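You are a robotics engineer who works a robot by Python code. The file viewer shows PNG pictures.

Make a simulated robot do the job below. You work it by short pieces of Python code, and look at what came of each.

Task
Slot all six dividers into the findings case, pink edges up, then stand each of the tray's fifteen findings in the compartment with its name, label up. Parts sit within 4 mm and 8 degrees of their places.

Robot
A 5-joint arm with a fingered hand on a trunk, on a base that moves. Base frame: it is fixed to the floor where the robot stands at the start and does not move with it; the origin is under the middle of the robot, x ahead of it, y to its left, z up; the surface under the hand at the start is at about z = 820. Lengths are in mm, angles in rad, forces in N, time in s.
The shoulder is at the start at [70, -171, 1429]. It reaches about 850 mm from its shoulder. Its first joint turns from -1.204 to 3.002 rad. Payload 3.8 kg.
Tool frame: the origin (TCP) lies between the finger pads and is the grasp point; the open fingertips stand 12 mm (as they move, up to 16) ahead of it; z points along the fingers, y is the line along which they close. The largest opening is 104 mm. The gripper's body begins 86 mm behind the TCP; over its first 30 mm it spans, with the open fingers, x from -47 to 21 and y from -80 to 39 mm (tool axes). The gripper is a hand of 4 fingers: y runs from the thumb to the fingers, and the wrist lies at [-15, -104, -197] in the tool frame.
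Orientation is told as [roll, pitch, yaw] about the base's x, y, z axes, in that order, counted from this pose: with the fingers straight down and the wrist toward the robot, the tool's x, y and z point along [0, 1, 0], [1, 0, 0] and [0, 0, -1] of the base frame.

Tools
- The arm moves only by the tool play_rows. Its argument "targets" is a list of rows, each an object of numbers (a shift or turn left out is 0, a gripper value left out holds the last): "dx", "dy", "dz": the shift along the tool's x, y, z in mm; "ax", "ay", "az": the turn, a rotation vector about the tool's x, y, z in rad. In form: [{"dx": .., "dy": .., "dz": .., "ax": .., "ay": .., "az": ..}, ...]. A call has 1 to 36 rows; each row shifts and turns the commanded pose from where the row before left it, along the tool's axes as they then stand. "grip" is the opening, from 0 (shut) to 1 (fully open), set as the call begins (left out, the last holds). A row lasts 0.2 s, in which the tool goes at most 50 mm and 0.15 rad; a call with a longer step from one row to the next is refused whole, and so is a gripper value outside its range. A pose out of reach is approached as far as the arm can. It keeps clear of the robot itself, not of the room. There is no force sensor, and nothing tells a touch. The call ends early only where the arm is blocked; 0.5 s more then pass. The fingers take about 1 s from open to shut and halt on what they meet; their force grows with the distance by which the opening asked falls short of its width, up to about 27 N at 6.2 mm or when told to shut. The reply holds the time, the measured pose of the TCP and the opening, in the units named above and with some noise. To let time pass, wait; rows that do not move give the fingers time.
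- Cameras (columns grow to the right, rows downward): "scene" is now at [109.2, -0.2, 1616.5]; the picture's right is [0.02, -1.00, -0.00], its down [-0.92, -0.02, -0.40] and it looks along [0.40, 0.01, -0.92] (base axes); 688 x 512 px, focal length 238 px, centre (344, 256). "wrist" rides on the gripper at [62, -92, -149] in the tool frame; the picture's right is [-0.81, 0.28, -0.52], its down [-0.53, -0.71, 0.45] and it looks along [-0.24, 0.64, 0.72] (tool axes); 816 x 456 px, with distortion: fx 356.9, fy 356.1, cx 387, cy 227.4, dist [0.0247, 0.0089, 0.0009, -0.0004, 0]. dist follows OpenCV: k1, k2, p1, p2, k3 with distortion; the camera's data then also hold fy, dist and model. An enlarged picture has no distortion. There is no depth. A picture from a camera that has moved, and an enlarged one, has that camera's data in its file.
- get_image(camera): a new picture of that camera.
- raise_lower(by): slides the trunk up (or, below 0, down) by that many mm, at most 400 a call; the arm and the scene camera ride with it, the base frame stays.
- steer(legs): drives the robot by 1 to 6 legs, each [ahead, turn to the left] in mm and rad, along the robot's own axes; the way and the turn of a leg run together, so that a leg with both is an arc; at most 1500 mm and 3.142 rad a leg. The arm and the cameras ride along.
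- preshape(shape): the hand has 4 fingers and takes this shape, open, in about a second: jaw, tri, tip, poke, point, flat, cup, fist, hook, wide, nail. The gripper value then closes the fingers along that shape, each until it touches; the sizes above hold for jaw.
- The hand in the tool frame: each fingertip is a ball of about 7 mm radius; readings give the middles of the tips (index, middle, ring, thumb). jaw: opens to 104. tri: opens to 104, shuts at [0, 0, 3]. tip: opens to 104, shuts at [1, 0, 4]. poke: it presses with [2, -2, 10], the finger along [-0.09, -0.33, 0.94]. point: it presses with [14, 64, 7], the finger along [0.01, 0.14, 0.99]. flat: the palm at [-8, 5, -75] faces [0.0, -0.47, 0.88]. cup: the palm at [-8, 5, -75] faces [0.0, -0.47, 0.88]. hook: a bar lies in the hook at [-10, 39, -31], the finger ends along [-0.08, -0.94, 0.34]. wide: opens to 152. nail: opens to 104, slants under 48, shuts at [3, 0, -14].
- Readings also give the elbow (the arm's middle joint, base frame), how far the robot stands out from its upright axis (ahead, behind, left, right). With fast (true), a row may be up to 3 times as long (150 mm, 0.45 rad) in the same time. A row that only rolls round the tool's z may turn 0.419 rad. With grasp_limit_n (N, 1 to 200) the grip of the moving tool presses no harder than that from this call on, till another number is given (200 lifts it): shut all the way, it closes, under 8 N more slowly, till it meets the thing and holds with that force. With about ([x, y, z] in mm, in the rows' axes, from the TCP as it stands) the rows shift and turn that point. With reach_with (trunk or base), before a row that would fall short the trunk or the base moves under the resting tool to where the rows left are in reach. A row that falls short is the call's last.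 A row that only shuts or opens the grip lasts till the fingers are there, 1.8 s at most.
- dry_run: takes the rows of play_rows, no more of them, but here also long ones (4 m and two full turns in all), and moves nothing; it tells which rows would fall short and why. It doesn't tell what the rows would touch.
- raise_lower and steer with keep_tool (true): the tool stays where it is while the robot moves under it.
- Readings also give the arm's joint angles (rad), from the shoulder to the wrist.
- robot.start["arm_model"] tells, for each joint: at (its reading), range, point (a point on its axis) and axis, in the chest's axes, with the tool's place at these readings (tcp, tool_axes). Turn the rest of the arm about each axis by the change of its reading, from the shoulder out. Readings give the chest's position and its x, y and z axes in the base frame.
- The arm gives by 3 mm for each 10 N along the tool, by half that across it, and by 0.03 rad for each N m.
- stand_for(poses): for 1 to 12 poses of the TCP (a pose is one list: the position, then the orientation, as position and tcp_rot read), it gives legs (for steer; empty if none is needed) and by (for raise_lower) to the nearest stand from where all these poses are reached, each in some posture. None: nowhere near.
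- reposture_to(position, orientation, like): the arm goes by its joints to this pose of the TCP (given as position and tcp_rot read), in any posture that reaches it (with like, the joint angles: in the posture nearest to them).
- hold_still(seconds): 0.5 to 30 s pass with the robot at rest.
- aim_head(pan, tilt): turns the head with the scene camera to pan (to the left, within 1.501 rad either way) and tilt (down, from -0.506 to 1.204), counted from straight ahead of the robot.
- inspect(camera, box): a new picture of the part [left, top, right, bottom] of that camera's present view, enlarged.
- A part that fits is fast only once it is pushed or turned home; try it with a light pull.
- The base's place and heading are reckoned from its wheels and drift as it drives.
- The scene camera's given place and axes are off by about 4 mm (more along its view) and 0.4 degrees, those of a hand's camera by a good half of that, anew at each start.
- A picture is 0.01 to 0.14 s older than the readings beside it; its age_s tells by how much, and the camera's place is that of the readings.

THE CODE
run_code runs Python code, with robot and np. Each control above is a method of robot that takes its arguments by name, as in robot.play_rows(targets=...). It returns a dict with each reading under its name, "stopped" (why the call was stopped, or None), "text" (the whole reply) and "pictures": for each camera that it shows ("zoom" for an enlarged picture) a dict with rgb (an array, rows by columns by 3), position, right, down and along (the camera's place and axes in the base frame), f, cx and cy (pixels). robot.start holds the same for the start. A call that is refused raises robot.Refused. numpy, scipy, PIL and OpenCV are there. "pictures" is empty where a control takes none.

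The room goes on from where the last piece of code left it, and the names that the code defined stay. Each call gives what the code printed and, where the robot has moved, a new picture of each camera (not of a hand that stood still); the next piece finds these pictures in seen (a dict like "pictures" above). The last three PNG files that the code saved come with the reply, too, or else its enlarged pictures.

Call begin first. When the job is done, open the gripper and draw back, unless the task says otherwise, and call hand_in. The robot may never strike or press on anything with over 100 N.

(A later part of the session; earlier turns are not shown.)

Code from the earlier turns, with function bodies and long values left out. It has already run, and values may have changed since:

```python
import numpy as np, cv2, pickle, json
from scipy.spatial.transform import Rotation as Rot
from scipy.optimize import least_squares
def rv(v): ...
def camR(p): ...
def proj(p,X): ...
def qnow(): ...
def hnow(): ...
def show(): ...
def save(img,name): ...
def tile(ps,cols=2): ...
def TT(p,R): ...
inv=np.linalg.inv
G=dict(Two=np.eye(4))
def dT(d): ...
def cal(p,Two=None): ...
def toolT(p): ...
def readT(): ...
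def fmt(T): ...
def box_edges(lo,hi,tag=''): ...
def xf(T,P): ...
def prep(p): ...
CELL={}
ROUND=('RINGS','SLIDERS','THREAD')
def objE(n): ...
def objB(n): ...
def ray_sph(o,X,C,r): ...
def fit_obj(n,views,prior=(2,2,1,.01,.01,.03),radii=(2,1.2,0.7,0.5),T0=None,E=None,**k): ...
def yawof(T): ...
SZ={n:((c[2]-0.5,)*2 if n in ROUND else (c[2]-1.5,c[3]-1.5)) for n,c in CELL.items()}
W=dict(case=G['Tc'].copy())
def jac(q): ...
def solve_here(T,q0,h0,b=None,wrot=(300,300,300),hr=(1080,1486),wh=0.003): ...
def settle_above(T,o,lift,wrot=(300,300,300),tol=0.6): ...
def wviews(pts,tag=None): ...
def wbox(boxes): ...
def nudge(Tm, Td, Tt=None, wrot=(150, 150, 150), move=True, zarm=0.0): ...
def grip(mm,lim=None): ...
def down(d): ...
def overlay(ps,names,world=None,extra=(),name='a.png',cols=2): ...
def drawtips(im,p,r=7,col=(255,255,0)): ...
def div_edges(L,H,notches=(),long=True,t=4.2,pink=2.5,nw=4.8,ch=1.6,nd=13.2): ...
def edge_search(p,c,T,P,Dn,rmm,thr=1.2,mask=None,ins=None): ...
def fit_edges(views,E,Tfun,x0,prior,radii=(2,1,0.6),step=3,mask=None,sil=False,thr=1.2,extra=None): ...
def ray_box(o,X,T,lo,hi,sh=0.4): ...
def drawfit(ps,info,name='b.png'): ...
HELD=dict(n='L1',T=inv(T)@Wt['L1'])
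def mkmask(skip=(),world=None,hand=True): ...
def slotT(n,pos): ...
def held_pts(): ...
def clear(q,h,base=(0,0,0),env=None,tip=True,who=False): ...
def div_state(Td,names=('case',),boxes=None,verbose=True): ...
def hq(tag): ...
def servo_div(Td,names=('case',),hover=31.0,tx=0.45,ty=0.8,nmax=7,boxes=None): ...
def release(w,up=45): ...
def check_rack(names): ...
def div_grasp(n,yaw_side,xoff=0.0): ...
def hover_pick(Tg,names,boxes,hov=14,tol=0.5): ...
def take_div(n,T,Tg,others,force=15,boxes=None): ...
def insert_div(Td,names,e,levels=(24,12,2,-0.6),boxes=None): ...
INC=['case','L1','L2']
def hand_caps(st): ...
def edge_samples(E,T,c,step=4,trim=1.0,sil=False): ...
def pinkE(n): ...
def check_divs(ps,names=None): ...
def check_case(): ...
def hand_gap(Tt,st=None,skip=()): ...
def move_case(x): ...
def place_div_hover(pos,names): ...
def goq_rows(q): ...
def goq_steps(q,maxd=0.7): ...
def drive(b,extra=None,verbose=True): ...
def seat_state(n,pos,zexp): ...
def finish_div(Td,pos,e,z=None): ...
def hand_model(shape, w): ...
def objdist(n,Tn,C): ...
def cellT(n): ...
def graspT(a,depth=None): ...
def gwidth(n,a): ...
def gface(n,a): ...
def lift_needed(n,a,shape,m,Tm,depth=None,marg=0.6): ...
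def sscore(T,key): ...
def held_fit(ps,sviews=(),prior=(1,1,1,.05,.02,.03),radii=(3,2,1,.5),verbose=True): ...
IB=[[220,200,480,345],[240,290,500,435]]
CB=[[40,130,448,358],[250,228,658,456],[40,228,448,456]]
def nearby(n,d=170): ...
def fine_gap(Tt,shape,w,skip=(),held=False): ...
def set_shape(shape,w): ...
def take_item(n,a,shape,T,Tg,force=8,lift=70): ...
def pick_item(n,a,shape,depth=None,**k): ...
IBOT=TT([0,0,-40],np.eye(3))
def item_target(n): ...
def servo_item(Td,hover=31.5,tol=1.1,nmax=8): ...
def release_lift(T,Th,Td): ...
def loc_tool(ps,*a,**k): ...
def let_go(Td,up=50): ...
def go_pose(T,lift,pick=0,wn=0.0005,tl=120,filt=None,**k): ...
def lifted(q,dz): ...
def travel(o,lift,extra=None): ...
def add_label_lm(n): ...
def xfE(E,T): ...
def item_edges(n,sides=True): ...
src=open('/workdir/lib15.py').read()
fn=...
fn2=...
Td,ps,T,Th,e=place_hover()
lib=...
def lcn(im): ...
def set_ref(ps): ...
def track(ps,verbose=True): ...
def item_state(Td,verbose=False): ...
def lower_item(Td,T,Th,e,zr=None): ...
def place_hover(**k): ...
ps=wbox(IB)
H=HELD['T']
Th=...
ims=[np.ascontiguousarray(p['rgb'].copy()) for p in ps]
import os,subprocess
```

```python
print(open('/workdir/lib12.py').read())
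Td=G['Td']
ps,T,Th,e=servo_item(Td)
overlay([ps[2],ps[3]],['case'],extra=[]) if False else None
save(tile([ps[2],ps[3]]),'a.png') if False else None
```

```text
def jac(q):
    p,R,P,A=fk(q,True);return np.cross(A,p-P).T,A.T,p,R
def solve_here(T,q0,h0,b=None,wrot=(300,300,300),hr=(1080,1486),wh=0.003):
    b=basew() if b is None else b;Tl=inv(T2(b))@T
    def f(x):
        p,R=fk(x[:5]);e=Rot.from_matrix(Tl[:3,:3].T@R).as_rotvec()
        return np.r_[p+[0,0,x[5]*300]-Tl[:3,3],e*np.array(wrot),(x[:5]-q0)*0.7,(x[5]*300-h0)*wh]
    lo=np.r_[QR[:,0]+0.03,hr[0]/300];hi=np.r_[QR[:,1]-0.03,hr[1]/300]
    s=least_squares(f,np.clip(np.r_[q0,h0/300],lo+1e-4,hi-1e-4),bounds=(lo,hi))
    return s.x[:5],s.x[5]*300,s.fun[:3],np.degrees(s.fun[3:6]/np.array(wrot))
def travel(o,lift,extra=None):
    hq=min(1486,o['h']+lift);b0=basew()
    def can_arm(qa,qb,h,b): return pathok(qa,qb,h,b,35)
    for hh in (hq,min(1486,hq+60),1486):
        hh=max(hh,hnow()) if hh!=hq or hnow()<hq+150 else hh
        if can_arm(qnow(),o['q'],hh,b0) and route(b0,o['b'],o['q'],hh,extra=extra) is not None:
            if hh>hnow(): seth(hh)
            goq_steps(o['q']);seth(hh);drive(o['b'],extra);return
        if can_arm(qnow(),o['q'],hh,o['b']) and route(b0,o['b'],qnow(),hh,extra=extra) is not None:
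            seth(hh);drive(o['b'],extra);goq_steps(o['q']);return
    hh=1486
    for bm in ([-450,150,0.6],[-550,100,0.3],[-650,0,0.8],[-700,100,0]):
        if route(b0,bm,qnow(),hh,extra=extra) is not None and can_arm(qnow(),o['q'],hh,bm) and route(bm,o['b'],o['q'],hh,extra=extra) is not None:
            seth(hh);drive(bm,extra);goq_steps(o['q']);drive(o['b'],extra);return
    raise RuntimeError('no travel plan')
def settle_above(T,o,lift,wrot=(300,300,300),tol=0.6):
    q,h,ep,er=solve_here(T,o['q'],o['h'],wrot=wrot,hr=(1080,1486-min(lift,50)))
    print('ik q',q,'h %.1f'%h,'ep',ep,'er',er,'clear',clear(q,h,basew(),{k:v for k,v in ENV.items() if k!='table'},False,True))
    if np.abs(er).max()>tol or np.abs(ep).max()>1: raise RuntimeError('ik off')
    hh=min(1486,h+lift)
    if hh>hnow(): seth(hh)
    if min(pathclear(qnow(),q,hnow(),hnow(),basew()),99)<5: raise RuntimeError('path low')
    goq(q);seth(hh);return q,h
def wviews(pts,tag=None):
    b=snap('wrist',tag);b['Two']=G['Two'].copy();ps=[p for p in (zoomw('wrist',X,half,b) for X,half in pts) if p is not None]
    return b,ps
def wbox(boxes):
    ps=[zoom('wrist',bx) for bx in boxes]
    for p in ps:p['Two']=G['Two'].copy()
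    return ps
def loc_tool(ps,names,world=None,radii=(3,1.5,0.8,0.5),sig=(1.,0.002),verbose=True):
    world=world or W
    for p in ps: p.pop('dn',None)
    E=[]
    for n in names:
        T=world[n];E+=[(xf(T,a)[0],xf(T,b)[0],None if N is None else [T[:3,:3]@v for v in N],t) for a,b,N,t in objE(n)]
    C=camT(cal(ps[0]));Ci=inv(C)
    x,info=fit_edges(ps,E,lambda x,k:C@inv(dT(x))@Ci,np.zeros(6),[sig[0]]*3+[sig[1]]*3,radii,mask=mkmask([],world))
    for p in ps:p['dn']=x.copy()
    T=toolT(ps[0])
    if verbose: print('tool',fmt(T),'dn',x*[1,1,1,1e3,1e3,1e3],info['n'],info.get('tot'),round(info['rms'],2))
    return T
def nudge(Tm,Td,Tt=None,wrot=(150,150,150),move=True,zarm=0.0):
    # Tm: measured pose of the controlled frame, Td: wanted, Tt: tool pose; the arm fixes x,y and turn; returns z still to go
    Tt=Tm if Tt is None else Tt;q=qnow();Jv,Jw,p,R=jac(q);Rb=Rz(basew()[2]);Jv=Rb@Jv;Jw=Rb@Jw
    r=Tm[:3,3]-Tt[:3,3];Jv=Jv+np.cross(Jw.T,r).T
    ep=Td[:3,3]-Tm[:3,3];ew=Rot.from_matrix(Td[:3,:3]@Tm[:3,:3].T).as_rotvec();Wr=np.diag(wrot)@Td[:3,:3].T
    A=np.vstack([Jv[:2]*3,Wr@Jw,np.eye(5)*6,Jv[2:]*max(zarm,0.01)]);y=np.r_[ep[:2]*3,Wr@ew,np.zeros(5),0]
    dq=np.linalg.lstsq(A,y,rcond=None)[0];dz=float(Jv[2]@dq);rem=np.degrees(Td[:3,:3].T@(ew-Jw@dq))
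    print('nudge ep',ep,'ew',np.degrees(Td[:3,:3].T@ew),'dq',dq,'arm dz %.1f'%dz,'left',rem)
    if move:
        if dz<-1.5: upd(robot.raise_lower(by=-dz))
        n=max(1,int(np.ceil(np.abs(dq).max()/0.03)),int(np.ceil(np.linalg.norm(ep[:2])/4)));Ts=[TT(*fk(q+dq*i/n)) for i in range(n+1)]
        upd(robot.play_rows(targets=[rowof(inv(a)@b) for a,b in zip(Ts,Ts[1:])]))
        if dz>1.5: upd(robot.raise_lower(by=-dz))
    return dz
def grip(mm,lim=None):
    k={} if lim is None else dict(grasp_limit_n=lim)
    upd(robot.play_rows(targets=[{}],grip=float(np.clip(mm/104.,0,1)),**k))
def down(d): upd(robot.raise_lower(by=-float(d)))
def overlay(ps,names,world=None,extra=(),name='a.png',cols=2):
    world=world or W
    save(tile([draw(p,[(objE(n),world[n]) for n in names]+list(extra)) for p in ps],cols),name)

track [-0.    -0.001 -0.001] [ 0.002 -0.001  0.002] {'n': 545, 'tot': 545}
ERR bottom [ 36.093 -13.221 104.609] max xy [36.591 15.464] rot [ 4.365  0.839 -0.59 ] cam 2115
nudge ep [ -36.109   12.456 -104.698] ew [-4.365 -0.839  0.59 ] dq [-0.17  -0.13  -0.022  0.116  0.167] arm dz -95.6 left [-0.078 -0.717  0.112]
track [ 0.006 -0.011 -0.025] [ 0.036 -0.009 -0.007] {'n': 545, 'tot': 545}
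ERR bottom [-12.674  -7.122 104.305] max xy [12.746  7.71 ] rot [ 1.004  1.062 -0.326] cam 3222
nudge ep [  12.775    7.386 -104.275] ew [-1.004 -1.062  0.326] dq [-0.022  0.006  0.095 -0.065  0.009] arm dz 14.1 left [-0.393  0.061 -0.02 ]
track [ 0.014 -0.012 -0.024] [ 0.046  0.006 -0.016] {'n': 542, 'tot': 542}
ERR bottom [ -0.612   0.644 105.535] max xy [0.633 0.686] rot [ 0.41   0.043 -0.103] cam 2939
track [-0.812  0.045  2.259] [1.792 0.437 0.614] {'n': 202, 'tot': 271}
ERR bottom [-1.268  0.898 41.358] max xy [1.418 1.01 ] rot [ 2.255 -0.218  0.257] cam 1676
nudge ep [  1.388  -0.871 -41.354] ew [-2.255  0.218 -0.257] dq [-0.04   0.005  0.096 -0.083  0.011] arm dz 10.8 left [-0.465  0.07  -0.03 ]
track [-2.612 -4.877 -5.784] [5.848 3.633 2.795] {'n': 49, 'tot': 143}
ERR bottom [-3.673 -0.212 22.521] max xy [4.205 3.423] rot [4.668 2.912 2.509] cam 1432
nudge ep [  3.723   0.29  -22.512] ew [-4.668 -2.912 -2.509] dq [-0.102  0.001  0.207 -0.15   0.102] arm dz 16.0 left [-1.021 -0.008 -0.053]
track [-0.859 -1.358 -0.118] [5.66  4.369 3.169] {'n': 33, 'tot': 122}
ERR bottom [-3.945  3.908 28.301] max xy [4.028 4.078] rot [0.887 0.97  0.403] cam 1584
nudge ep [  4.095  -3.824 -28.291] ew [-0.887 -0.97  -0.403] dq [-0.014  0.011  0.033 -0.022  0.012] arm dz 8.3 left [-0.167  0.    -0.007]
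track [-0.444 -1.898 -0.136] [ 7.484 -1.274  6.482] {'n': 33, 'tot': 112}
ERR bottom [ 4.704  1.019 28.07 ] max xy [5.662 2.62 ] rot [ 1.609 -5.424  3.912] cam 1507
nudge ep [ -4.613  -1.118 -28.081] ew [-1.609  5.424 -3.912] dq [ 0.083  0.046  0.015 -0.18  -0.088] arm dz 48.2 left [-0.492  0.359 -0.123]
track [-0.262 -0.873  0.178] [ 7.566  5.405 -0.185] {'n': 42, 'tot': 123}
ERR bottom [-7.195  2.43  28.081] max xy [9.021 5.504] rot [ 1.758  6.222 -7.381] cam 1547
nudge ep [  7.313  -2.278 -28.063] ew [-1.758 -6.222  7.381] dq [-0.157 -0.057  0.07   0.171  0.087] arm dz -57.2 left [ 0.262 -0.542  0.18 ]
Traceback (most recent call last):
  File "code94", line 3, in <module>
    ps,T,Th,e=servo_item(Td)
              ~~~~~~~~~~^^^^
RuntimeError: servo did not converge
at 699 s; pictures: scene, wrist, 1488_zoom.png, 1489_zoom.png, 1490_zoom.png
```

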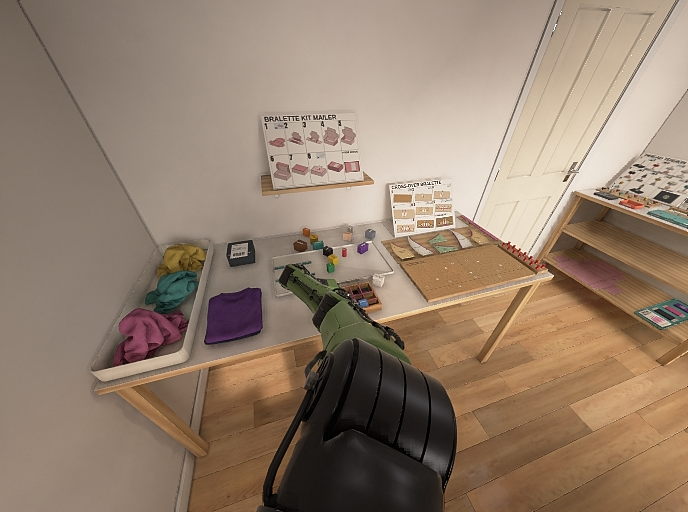

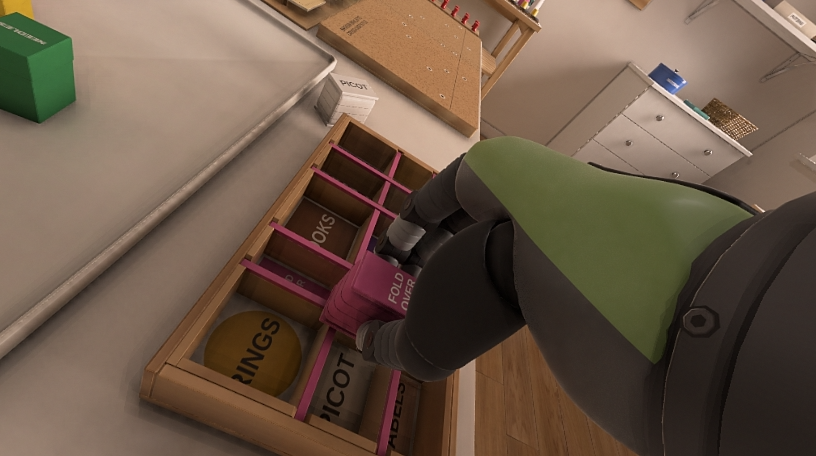

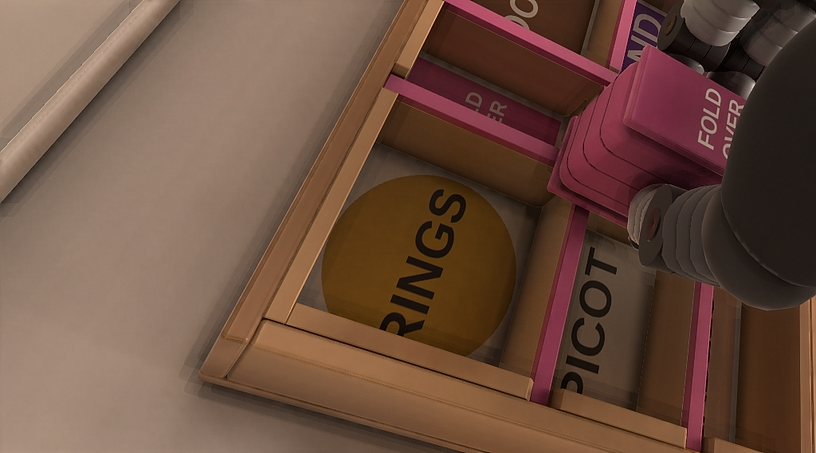

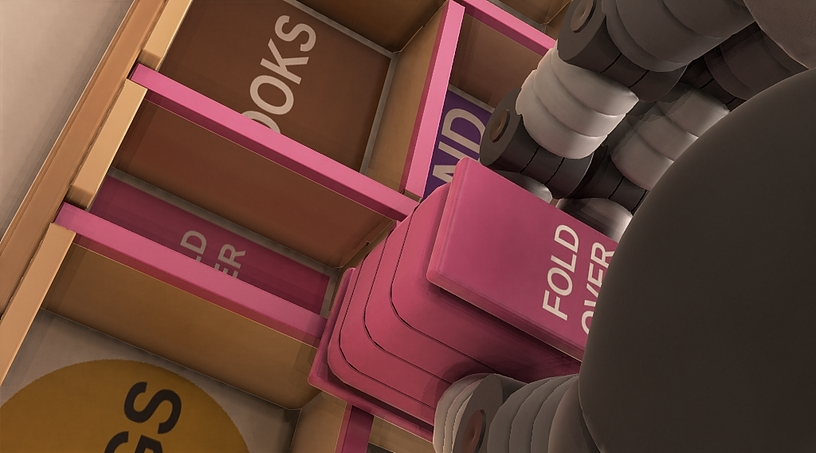

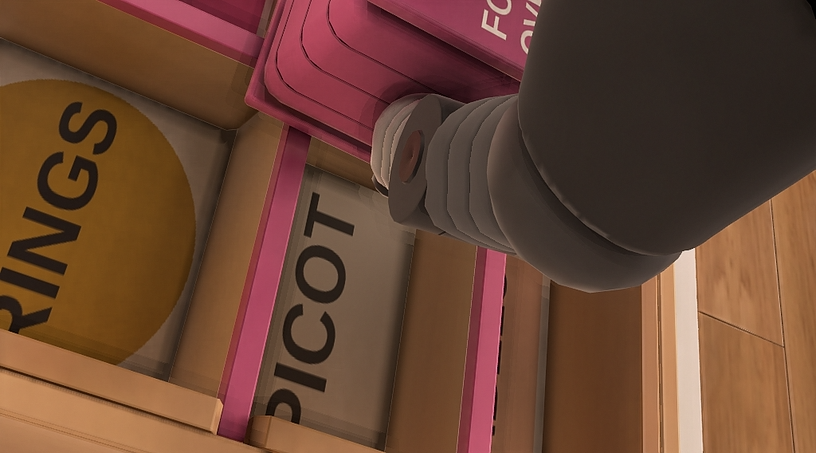

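```python
show()
ps=wbox(CB+IB);T=loc_tool(ps,INC)
print('read',fmt(readT()))
print(CB,IB,INC)
Th=T@HELD['T']
overlay(ps[:4],INC,extra=[(item_edges('FOLD'),T@HELD['Tref'])])
print(HELD['T'],HELD['Tref'])
```

```text
t 699.3 p [254.3, 46.7, 879.6] rpy [0.083, -0.161, -1.579] open 20.9 q [ 0.387  0.817  0.705 -1.607  2.054] h 1347.7 base [-481.5, 178.2, 0.978]
tool [270.52  58.99 880.54   5.08  -9.14 -88.86] dn [ 1.276 -0.267  0.276  0.504 -4.102  3.654] 1491 1785 0.78
read [270.7   61.53 879.6    4.76  -9.22 -88.89]
[[40, 130, 448, 358], [250, 228, 658, 456], [40, 228, 448, 456]] [[220, 200, 480, 345], [240, 290, 500, 435]] ['case', 'L1', 'L2', 'S1', 'S4', 'S2', 'S3', 'CHALK']
[[ 0.995  0.017  0.103  0.252]
 [ 0.    -0.986  0.166  0.465]
 [ 0.105 -0.165 -0.981 -1.689]
 [ 0.     0.     0.     1.   ]] [[ 1.     0.007  0.01   0.517]
 [ 0.006 -0.999  0.035 -0.412]
 [ 0.011 -0.034 -0.999 -1.539]
 [ 0.     0.     0.     1.   ]]
at 699 s; pictures: a.png
```

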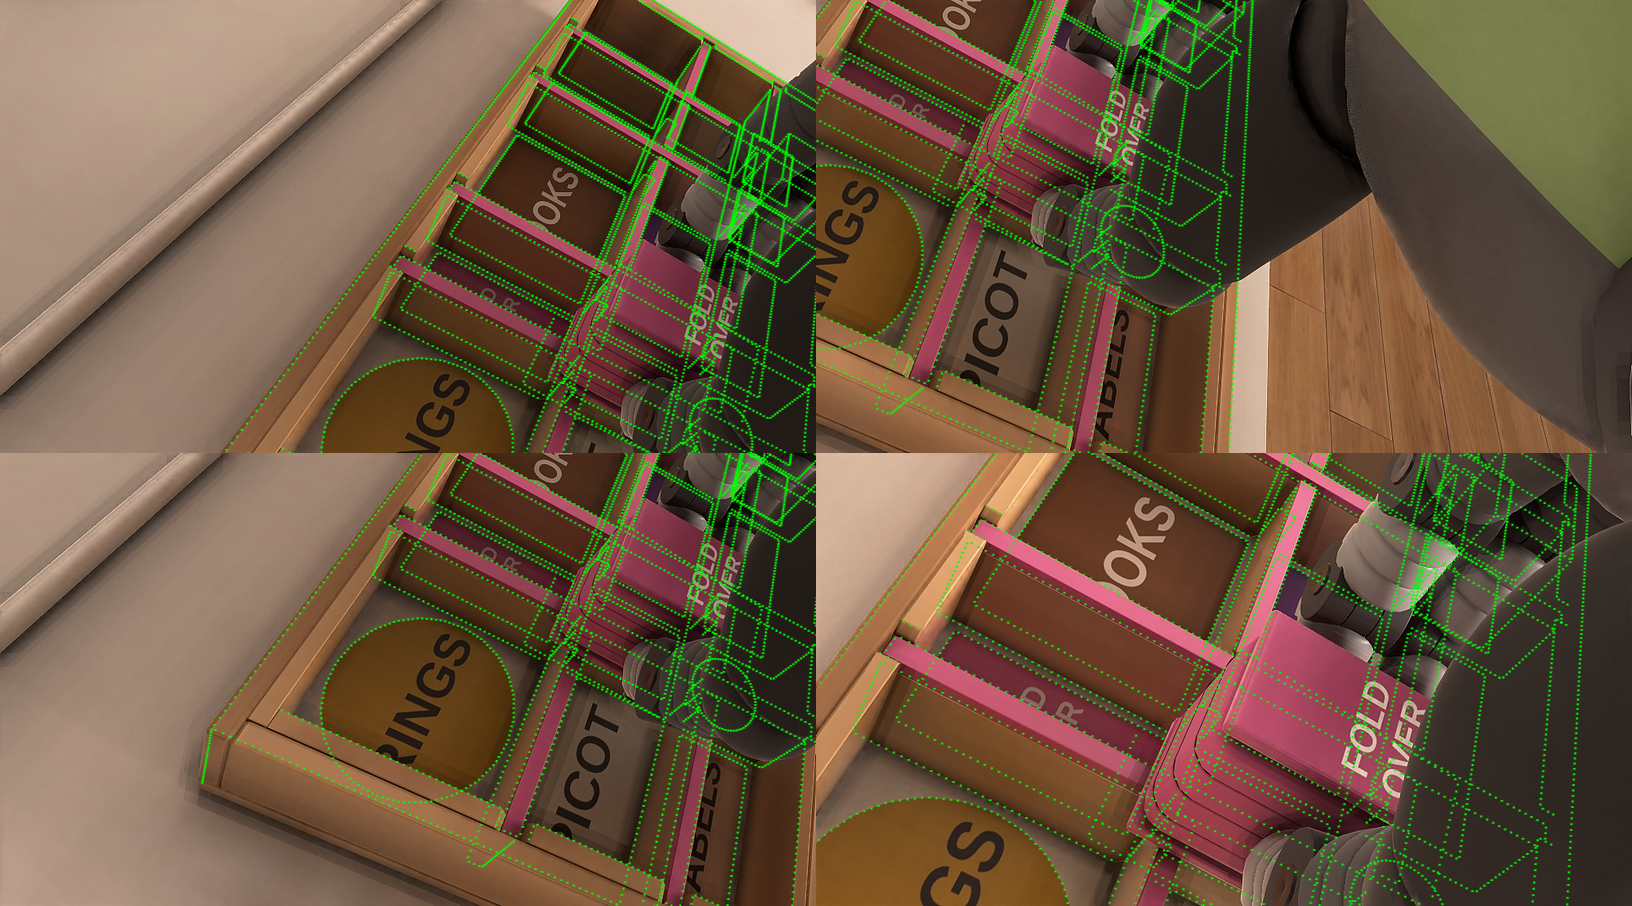

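```python
print(Td[:3,3],cellT('FOLD')[:3,3],G['Td'][:3,3])
for k,v in CELL.items(): print(k,v,SZ[k],cellT(k)[:2,3])
print(W['case'])
print(fmt(T@HELD['Tref']),(T@HELD['Tref']@IBOT)[:3,3])
save(tile([ps[3],ps[4]]),'a.png')
```

```text
[276.789  57.312 854.467] [313.084  42.075 868.556] [276.789  57.312 854.467]
RINGS (36, 93, 48, 48) (47.0, 47.0) [312.156  86.065]
FOLD (36, 49, 48, 24) (47.0, 23.0) [313.084  42.075]
HOOKS (36, 0, 48, 58) (47.0, 57.0) [314.118  -6.914]
PLUSH (36, -53, 48, 32) (47.0, 31.0) [315.235 -59.902]
BOWS (36, -97, 48, 40) (47.0, 39.0) [ 316.164 -103.892]
PICOT (-12, 93, 32, 48) (31.0, 47.0) [264.167  85.053]
NEEDLES (-12, 49, 32, 24) (31.0, 23.0) [265.095  41.063]
BAND (-12, 0, 32, 58) (31.0, 57.0) [266.128  -7.926]
SLIDERS (-12, -53, 32, 32) (31.0, 31.0) [267.246 -60.915]
SNAPS (-12, -97, 32, 40) (31.0, 39.0) [ 268.174 -104.905]
LABELS (-48, 93, 24, 48) (23.0, 47.0) [228.175  84.294]
THREAD (-48, 49, 24, 24) (23.0, 23.0) [229.103  40.303]
STRAP (-48, 0, 24, 58) (23.0, 57.0) [230.136  -8.686]
CHALK (-48, -53, 24, 32) (23.0, 31.0) [231.254 -61.674]
CLASPS (-48, -97, 24, 40) (23.0, 39.0) [ 232.183 -105.664]
[[  1.     -0.021  -0.002 278.223]
 [  0.021   1.      0.     -7.674]
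 [  0.002  -0.      1.    828.471]
 [  0.      0.      0.      1.   ]]
[270.89  59.65 882.03 175.5    7.13  90.94] [274.11   54.753 842.465]
at 699 s; pictures: a.png
```

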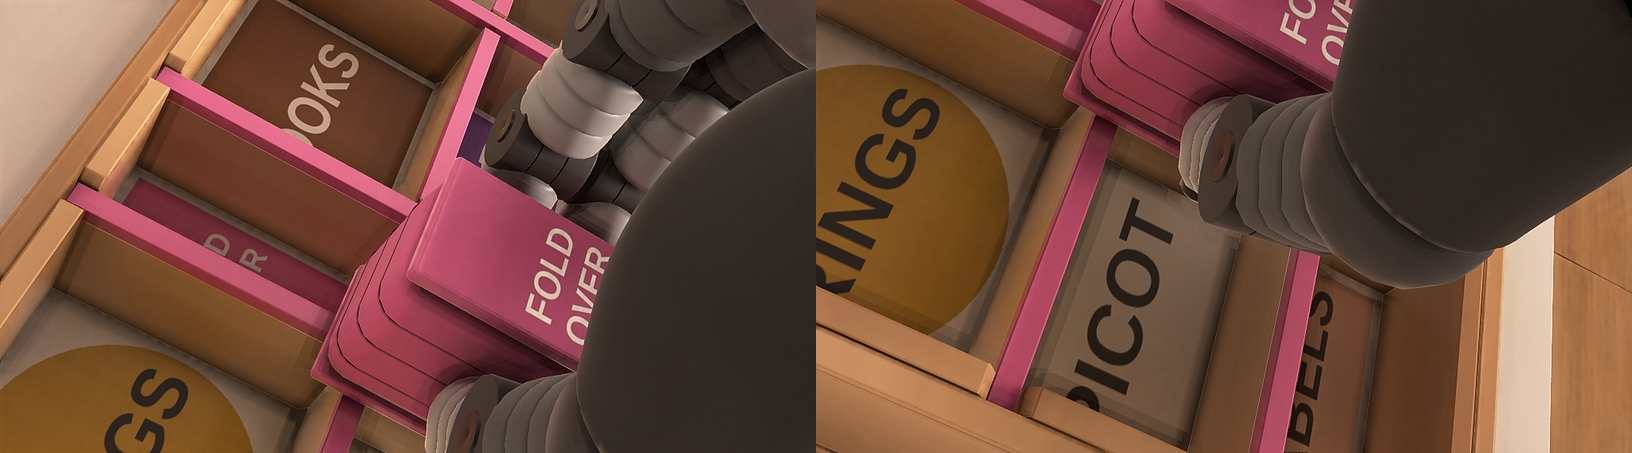

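```python
down(-35)
Td=cellT('FOLD');G['Td']=Td
ps=wbox(CB+IB);T=loc_tool(ps,INC);show()
save(tile(ps[:1]+ps[2:]),'a.png')
```

```text
tool [269.86  59.76 909.03   4.72  -8.96 -88.68] dn [ 1.922 -0.759  0.401  0.584 -4.083  2.55 ] 1916 2288 0.88
t 700.4 p [254.6, 45.9, 908.8] rpy [0.078, -0.158, -1.576] open 20.3 q [ 0.386  0.812  0.7   -1.6    2.056] h 1382.5 base [-481.4, 178.2, 0.978]
at 700 s; pictures: scene, wrist, a.png
```

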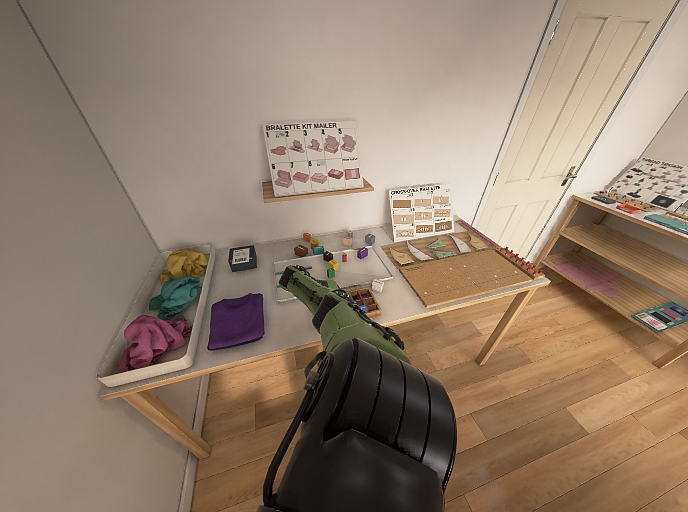

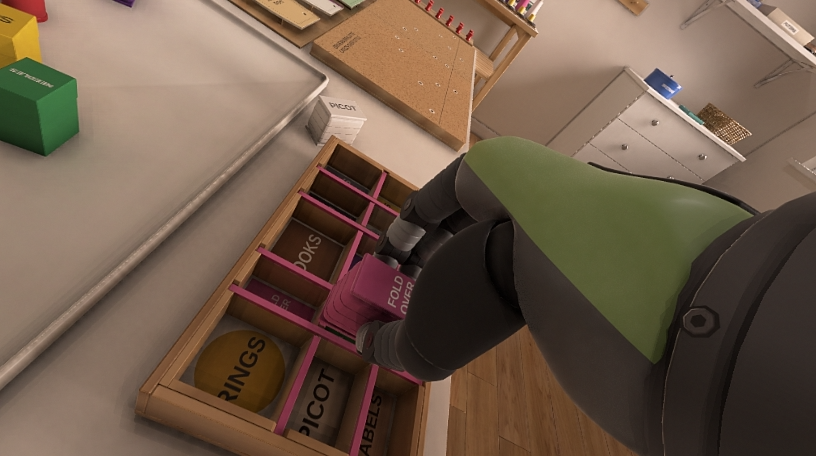

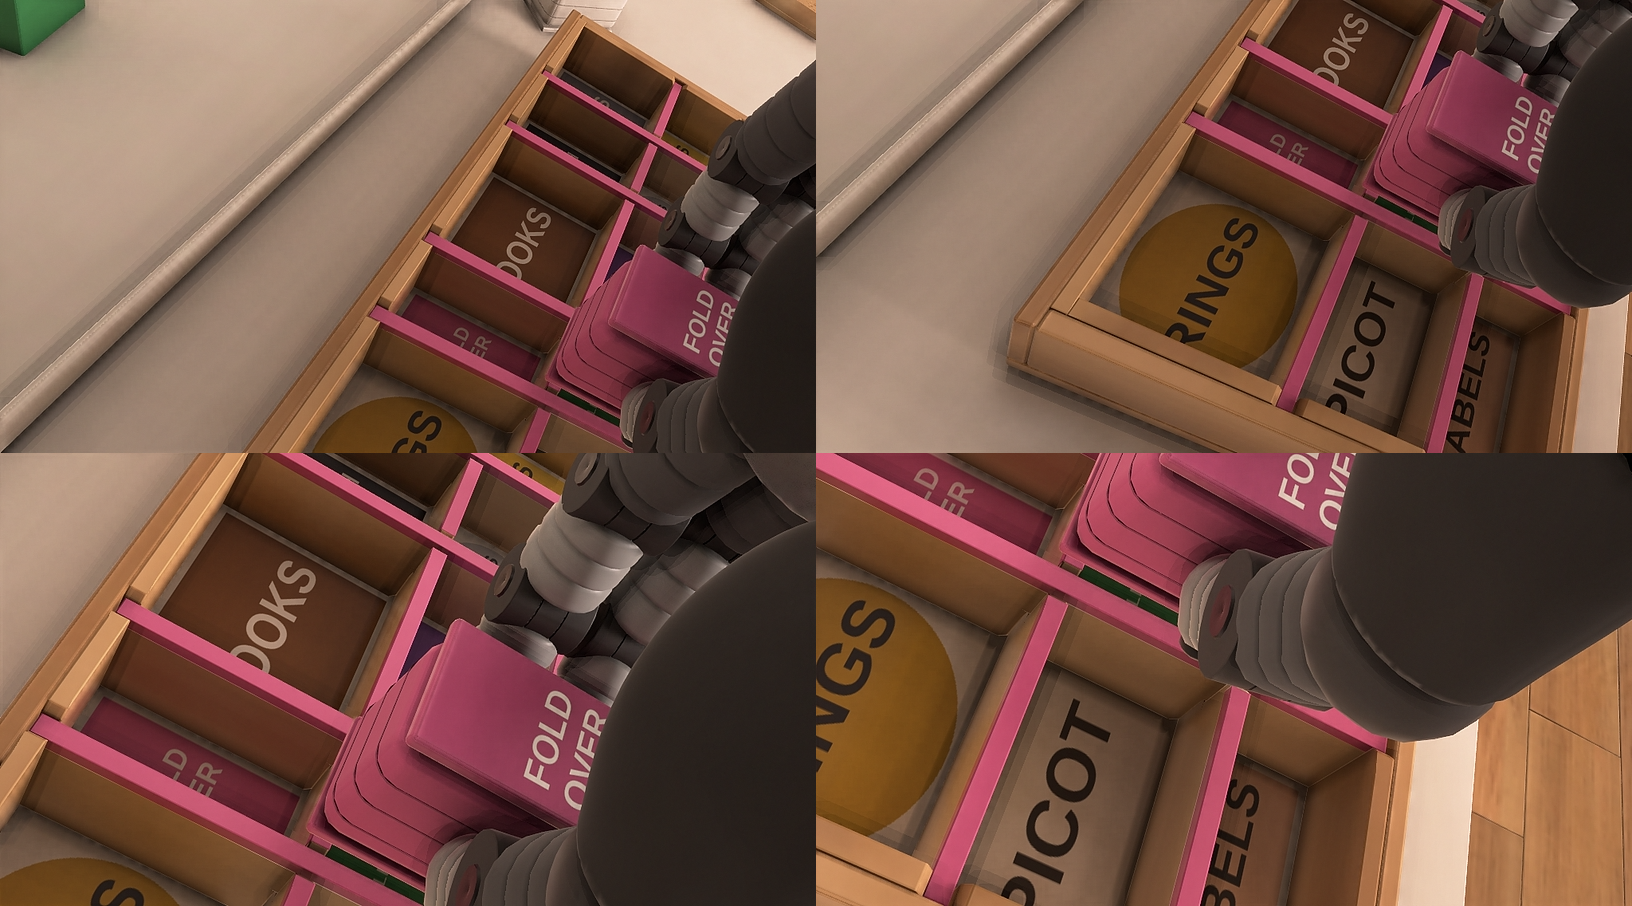

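```python
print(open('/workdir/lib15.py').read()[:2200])
Tt=T.copy()
res=[]
for dz in (9,12,15):
  for ry in (0,5,9):
    H=HELD['Tref'].copy();H[2,3]-=dz;H=H@TT([0,0,0],rv([0,np.radians(ry),0]))
    HELD['T']=H;Th=held_fit(ps[3:],prior=(3,2,3,.1,.1,.05),radii=(4,3,2,1,.5),verbose=False)
    res.append((G['hinfo']['n'],HELD['T'].copy()));print(dz,ry,G['hinfo']['n'],G['hinfo']['tot'],HELD['T'][:3,3],np.degrees(Rot.from_matrix(Th[:3,:3]).as_rotvec()))
res.sort(key=lambda r:-r[0]);HELD['T']=res[0][1]
overlay(ps[3:],[],extra=[(item_edges('FOLD'),T@HELD['T'])])
```

```text
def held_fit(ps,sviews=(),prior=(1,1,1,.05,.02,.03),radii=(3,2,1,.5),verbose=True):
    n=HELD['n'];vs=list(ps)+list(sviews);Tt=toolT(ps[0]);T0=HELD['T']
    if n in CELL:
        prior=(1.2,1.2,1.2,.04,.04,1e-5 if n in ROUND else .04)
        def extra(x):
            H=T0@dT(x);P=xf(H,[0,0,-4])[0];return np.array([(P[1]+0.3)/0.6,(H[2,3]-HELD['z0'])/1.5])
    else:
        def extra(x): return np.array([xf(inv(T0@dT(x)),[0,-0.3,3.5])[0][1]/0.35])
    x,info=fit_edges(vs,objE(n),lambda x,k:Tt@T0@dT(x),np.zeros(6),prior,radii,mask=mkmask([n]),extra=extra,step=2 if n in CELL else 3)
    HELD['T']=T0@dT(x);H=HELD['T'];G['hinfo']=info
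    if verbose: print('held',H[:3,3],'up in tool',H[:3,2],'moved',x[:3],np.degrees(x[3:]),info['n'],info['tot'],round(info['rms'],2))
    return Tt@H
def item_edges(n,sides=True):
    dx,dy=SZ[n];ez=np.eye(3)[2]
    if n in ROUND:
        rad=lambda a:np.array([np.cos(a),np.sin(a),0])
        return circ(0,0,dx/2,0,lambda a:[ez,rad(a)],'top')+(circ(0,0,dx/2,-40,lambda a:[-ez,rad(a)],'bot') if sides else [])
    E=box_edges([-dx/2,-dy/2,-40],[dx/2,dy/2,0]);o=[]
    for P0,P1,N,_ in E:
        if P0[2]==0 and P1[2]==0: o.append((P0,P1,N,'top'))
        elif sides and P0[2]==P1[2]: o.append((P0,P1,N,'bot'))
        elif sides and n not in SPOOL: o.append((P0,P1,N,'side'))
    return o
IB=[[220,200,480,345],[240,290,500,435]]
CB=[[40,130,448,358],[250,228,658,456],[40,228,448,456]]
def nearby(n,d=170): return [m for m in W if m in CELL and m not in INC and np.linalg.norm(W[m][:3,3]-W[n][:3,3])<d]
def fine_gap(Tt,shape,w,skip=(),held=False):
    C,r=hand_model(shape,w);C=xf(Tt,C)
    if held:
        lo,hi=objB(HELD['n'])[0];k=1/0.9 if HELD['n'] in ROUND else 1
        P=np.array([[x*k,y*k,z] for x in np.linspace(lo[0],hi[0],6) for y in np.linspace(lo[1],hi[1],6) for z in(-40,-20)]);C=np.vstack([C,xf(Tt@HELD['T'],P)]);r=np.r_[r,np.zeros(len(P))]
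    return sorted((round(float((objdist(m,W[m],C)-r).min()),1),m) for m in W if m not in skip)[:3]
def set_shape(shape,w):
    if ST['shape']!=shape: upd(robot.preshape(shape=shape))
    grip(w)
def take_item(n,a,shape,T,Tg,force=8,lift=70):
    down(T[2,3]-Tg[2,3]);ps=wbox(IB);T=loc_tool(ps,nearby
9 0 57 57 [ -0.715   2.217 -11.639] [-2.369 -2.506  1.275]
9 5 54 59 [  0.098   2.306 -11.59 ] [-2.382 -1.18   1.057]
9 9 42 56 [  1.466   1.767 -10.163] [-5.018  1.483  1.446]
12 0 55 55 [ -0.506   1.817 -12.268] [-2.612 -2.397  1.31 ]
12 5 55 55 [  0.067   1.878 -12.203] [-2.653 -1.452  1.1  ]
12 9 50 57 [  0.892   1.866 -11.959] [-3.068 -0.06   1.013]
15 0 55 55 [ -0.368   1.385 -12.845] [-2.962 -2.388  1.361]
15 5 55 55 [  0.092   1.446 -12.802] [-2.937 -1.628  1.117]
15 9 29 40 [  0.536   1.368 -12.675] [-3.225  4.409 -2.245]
at 700 s; pictures: a.png
```

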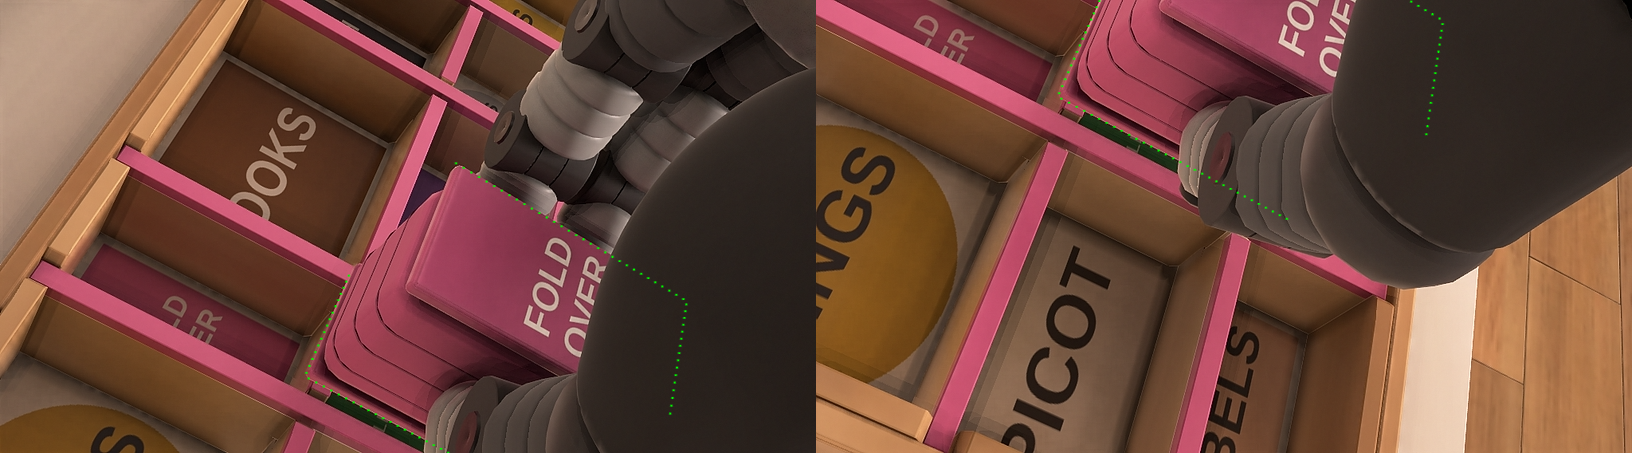

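```python
Tref0=HELD['Tref'].copy();out=[]
for k in (0,1,3,4,7):
    HELD['T']=res[k][1].copy()
    for it in range(4):
        HELD['Tref']=HELD['T'].copy();Th=track(ps[3:],verbose=False)
    print(k,G['hinfo'],HELD['T'][:3,3],np.degrees(Rot.from_matrix(Th[:3,:3]).as_rotvec()),(Th@IBOT)[:3,3]);out.append((G['hinfo']['n'],HELD['T'].copy()))
out.sort(key=lambda r:-r[0]);HELD['T']=out[0][1];HELD['Tref']=HELD['T'].copy()
Eb=[(a,b,None,t) for a,b,N,t in box_edges([-23.5,-11.5,-40],[23.5,11.5,0]) if a[2]==b[2]]
z=wbox([[290,230,450,350]])
for p in z:p['dn']=G['lastdn']
overlay(z,[],extra=[(Eb,T@HELD['T'])],cols=1)
```

```text
0 {'n': 380, 'tot': 469} [  0.006  -0.404 -14.956] [-4.585 -2.549  1.602] [270.397  59.277 883.861]
1 {'n': 381, 'tot': 471} [  0.006  -0.404 -14.956] [-4.588 -2.549  1.605] [270.397  59.274 883.861]
3 {'n': 379, 'tot': 468} [  0.006  -0.405 -14.957] [-4.592 -2.549  1.604] [270.398  59.272 883.862]
4 {'n': 380, 'tot': 469} [  0.006  -0.405 -14.957] [-4.586 -2.548  1.603] [270.397  59.277 883.862]
7 {'n': 151, 'tot': 323} [-0.136  3.849 -7.31 ] [-2.565  2.61  -1.696] [267.339  55.308 876.899]
at 700 s; pictures: a.png
```

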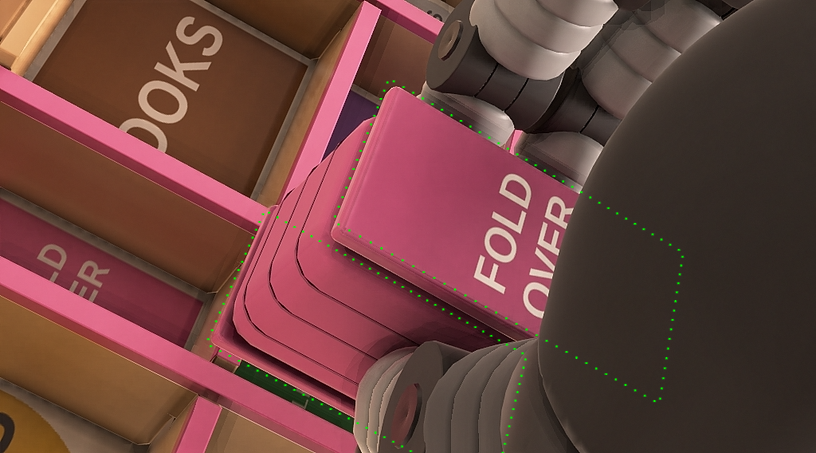

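```python
HELD['z0']=HELD['T'][2,3];set_ref(ps[3:])
down(-50)
Td=cellT('FOLD');Tp=Td@inv(HELD['T'])
print(fmt(Tp))
q,h,ep,er=solve_here(Tp,qnow(),hnow()-90,wrot=(100,100,100));print(q,h,ep,er,qnow(),hnow())
```

```text
ref points [350, 248]
[313.72  40.55 853.69   2.34  -4.35 -88.8 ]
[ 0.615  0.908  0.468 -1.519  1.861] 1270.2882330402344 [-0.001  0.002  0.001] [-0.001  0.003 -0.001] [ 0.386  0.812  0.7   -1.6    2.056] 1432.4
at 702 s; pictures: scene, wrist
```

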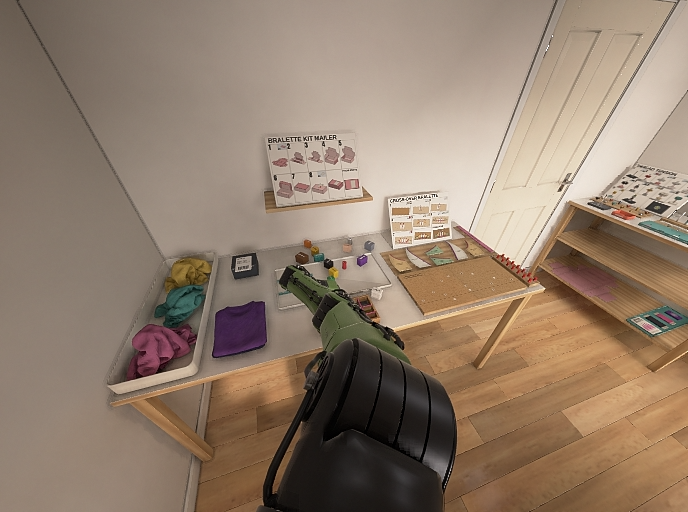

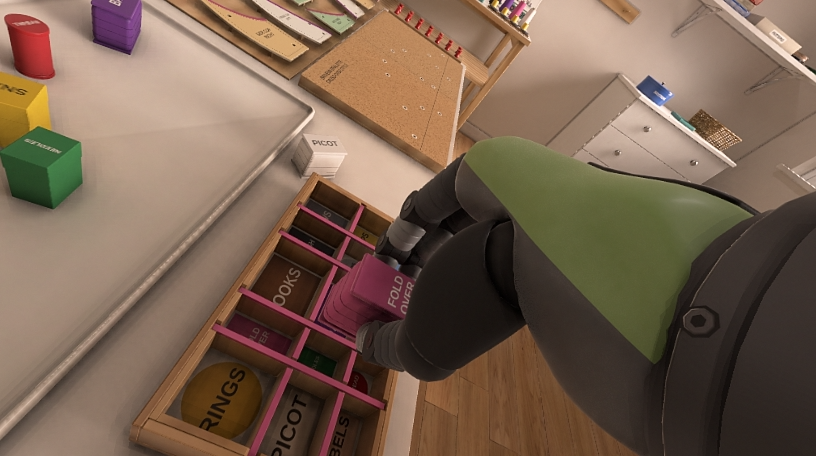

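```python
src='''
def guard():
    d=inv(HELD['Tref'])@HELD['T'];i=G['hinfo']
    if i['n']<0.5*i['tot'] or i['n']<8 or np.linalg.norm(d[:3,3])>2.5: raise RuntimeError('track doubtful %s %s'%(i,d[:3,3]))
def servo_item(hover=31.5,tol=1.1,nmax=8):
    Td=cellT(HELD['n'])
    for i in range(nmax):
        ps,T,Th,e,rot=item_state(Td);guard();z=e[:4,2].mean();m=np.abs(e[:,:2]).max();good=m<tol
        if good and z<hover+2.5: return Td,ps,T,Th,e
        if m>14: raise RuntimeError('far off')
        if not good: nudge(Th@IBOT,Td@IBOT,T,wrot=(50,50,60))
        if z>hover+1 and m<5: down(z-hover)
    raise RuntimeError('servo did not converge')
def place_hover(**k):
    n=HELD['n'];Td=cellT(n);Tn=Td@graspT(HELD['a'])
    o=go_pose(Tn,60,tl=130,**k)
    ps=wbox(IB);track(ps);guard();Tp=Td@inv(HELD['T'])
    settle_above(Tp,o,56,wrot=(100,100,100),tol=1.5)
    return servo_item()
'''
open('/workdir/lib18.py','w').write(src);exec(src)
settle_above(Tp,dict(q=q,h=h),62,wrot=(100,100,100),tol=1.5)
Td,ps,T,Th,e=servo_item()
overlay([ps[2],ps[3]],[],extra=[(Eb,Th),(Eb,Td)])
```

```text
ik q [ 0.615  0.908  0.468 -1.519  1.861] h 1270.3 ep [-0.  0.  0.] er [ 0.  0. -0.] clear (163.2301629702567, 'cloth', 11)
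track [ 0.09  -0.163  0.188] [ 0.385 -0.127 -0.185] {'n': 586, 'tot': 594}
ERR bottom [-1.404 -0.959 62.613] max xy [1.718 1.266] rot [ 0.509 -0.608  0.185] cam 1526
nudge ep [  1.536   0.988 -62.609] ew [-0.509  0.608 -0.185] dq [ 0.004  0.012  0.034 -0.045 -0.016] arm dz 13.4 left [-0.185  0.125 -0.047]
track [ 0.43  -0.057 -0.214] [-0.106 -0.039 -0.965] {'n': 585, 'tot': 591}
ERR bottom [-0.225 -0.371 31.446] max xy [0.395 0.714] rot [-0.05   0.293 -0.833] cam 1147
at 708 s; pictures: scene, wrist, a.png
```

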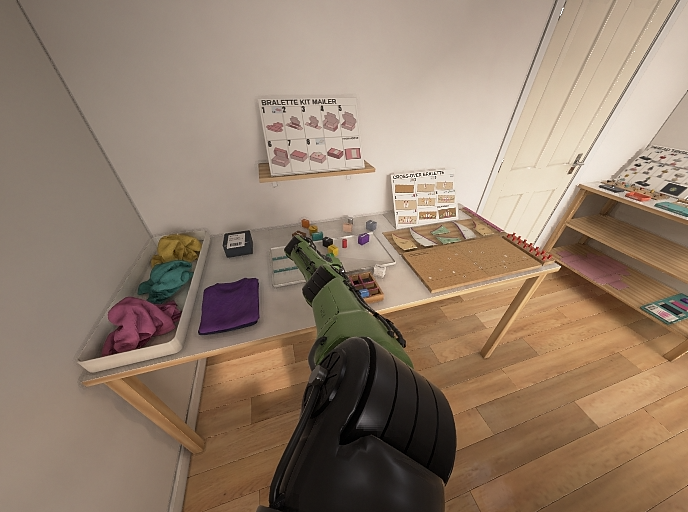

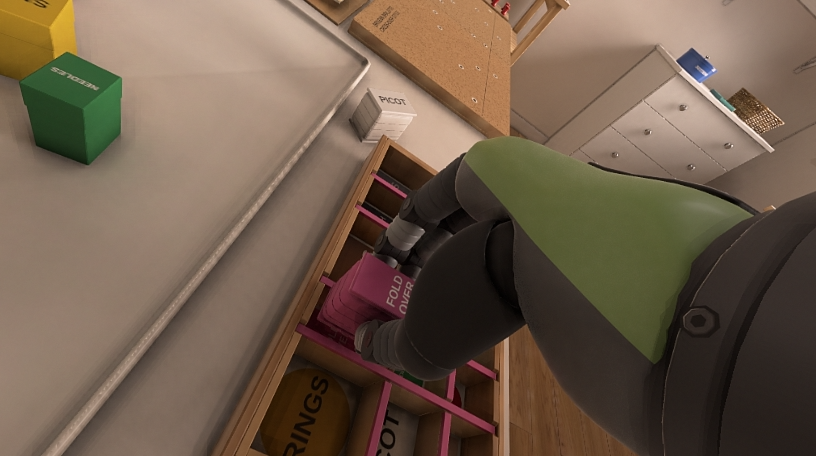

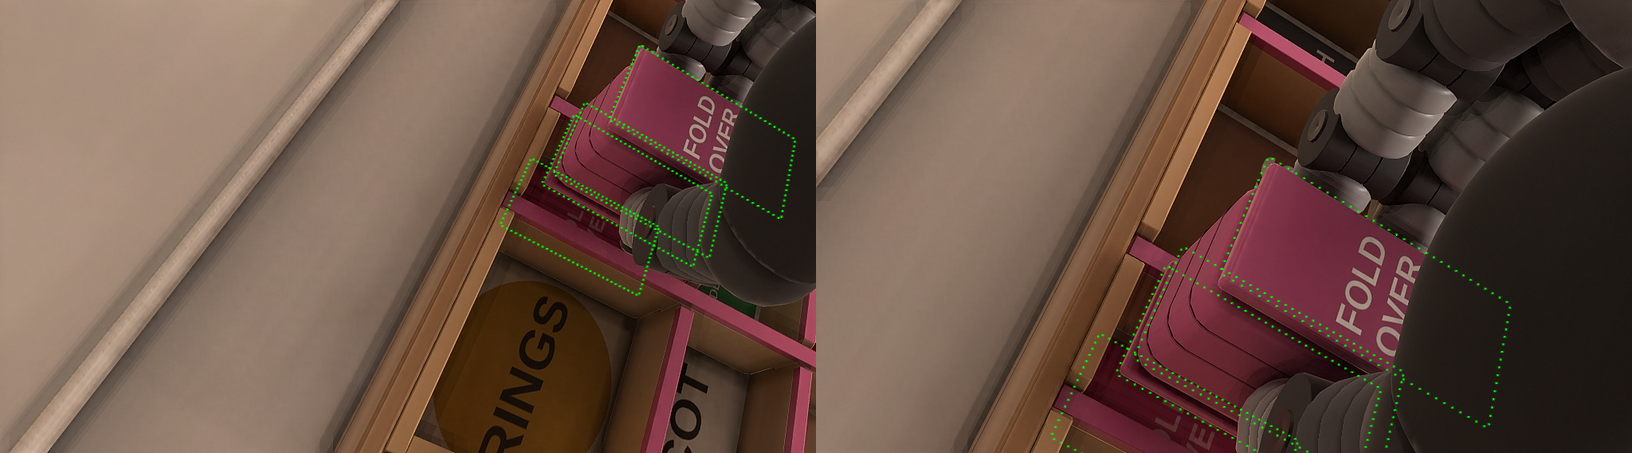

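```python
ok,ps=lower_item(Td,T,Th,e);print(ok)
save(tile([ps[2],ps[3]]),'a.png')
```

```text
release height 13.5
track [ 0.418 -0.077 -0.248] [-0.04  -0.13  -0.971] {'n': 571, 'tot': 585}
ERR bottom [ 0.321 -0.449 20.287] max xy [0.642 0.79 ] rot [-0.076  0.333 -0.829] cam 1015
track [ 0.406 -0.071 -0.243] [-0.13  -0.099 -0.913] {'n': 458, 'tot': 495}
ERR bottom [ 0.696 -0.612 13.748] max xy [0.994 0.928] rot [-0.141  0.313 -0.766] cam 942
True
at 709 s; pictures: scene, wrist, a.png
```

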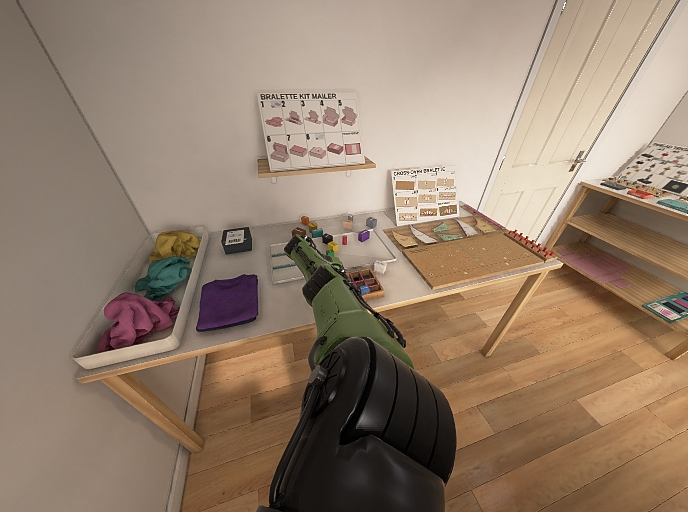

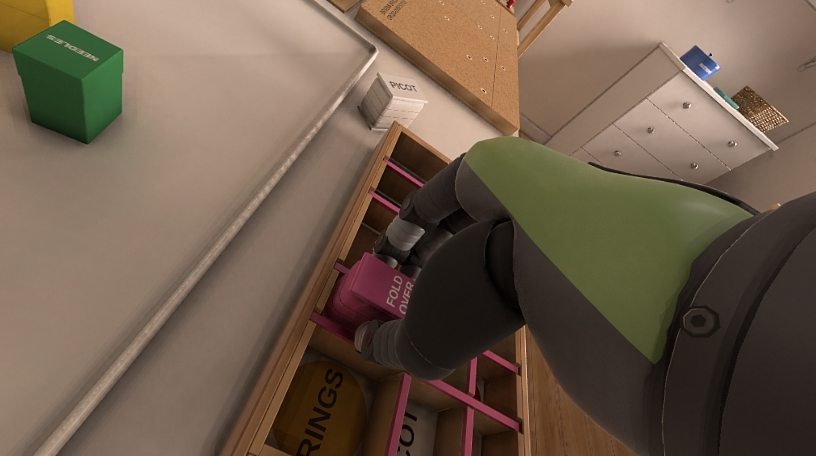

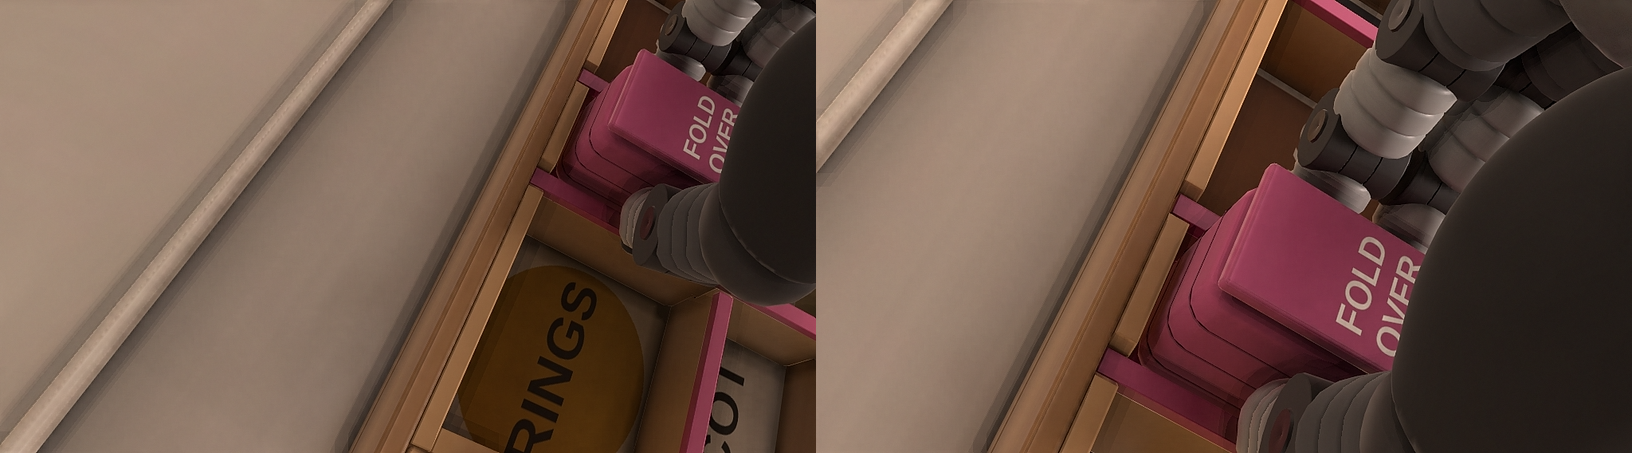

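```python
ps=let_go(Td)
```

```text
FOLD in its cell: off [-0.051 -1.905  0.284] [-0.019 -0.036 -1.519] 64 64
at 714 s; pictures: scene, wrist, a.png
```

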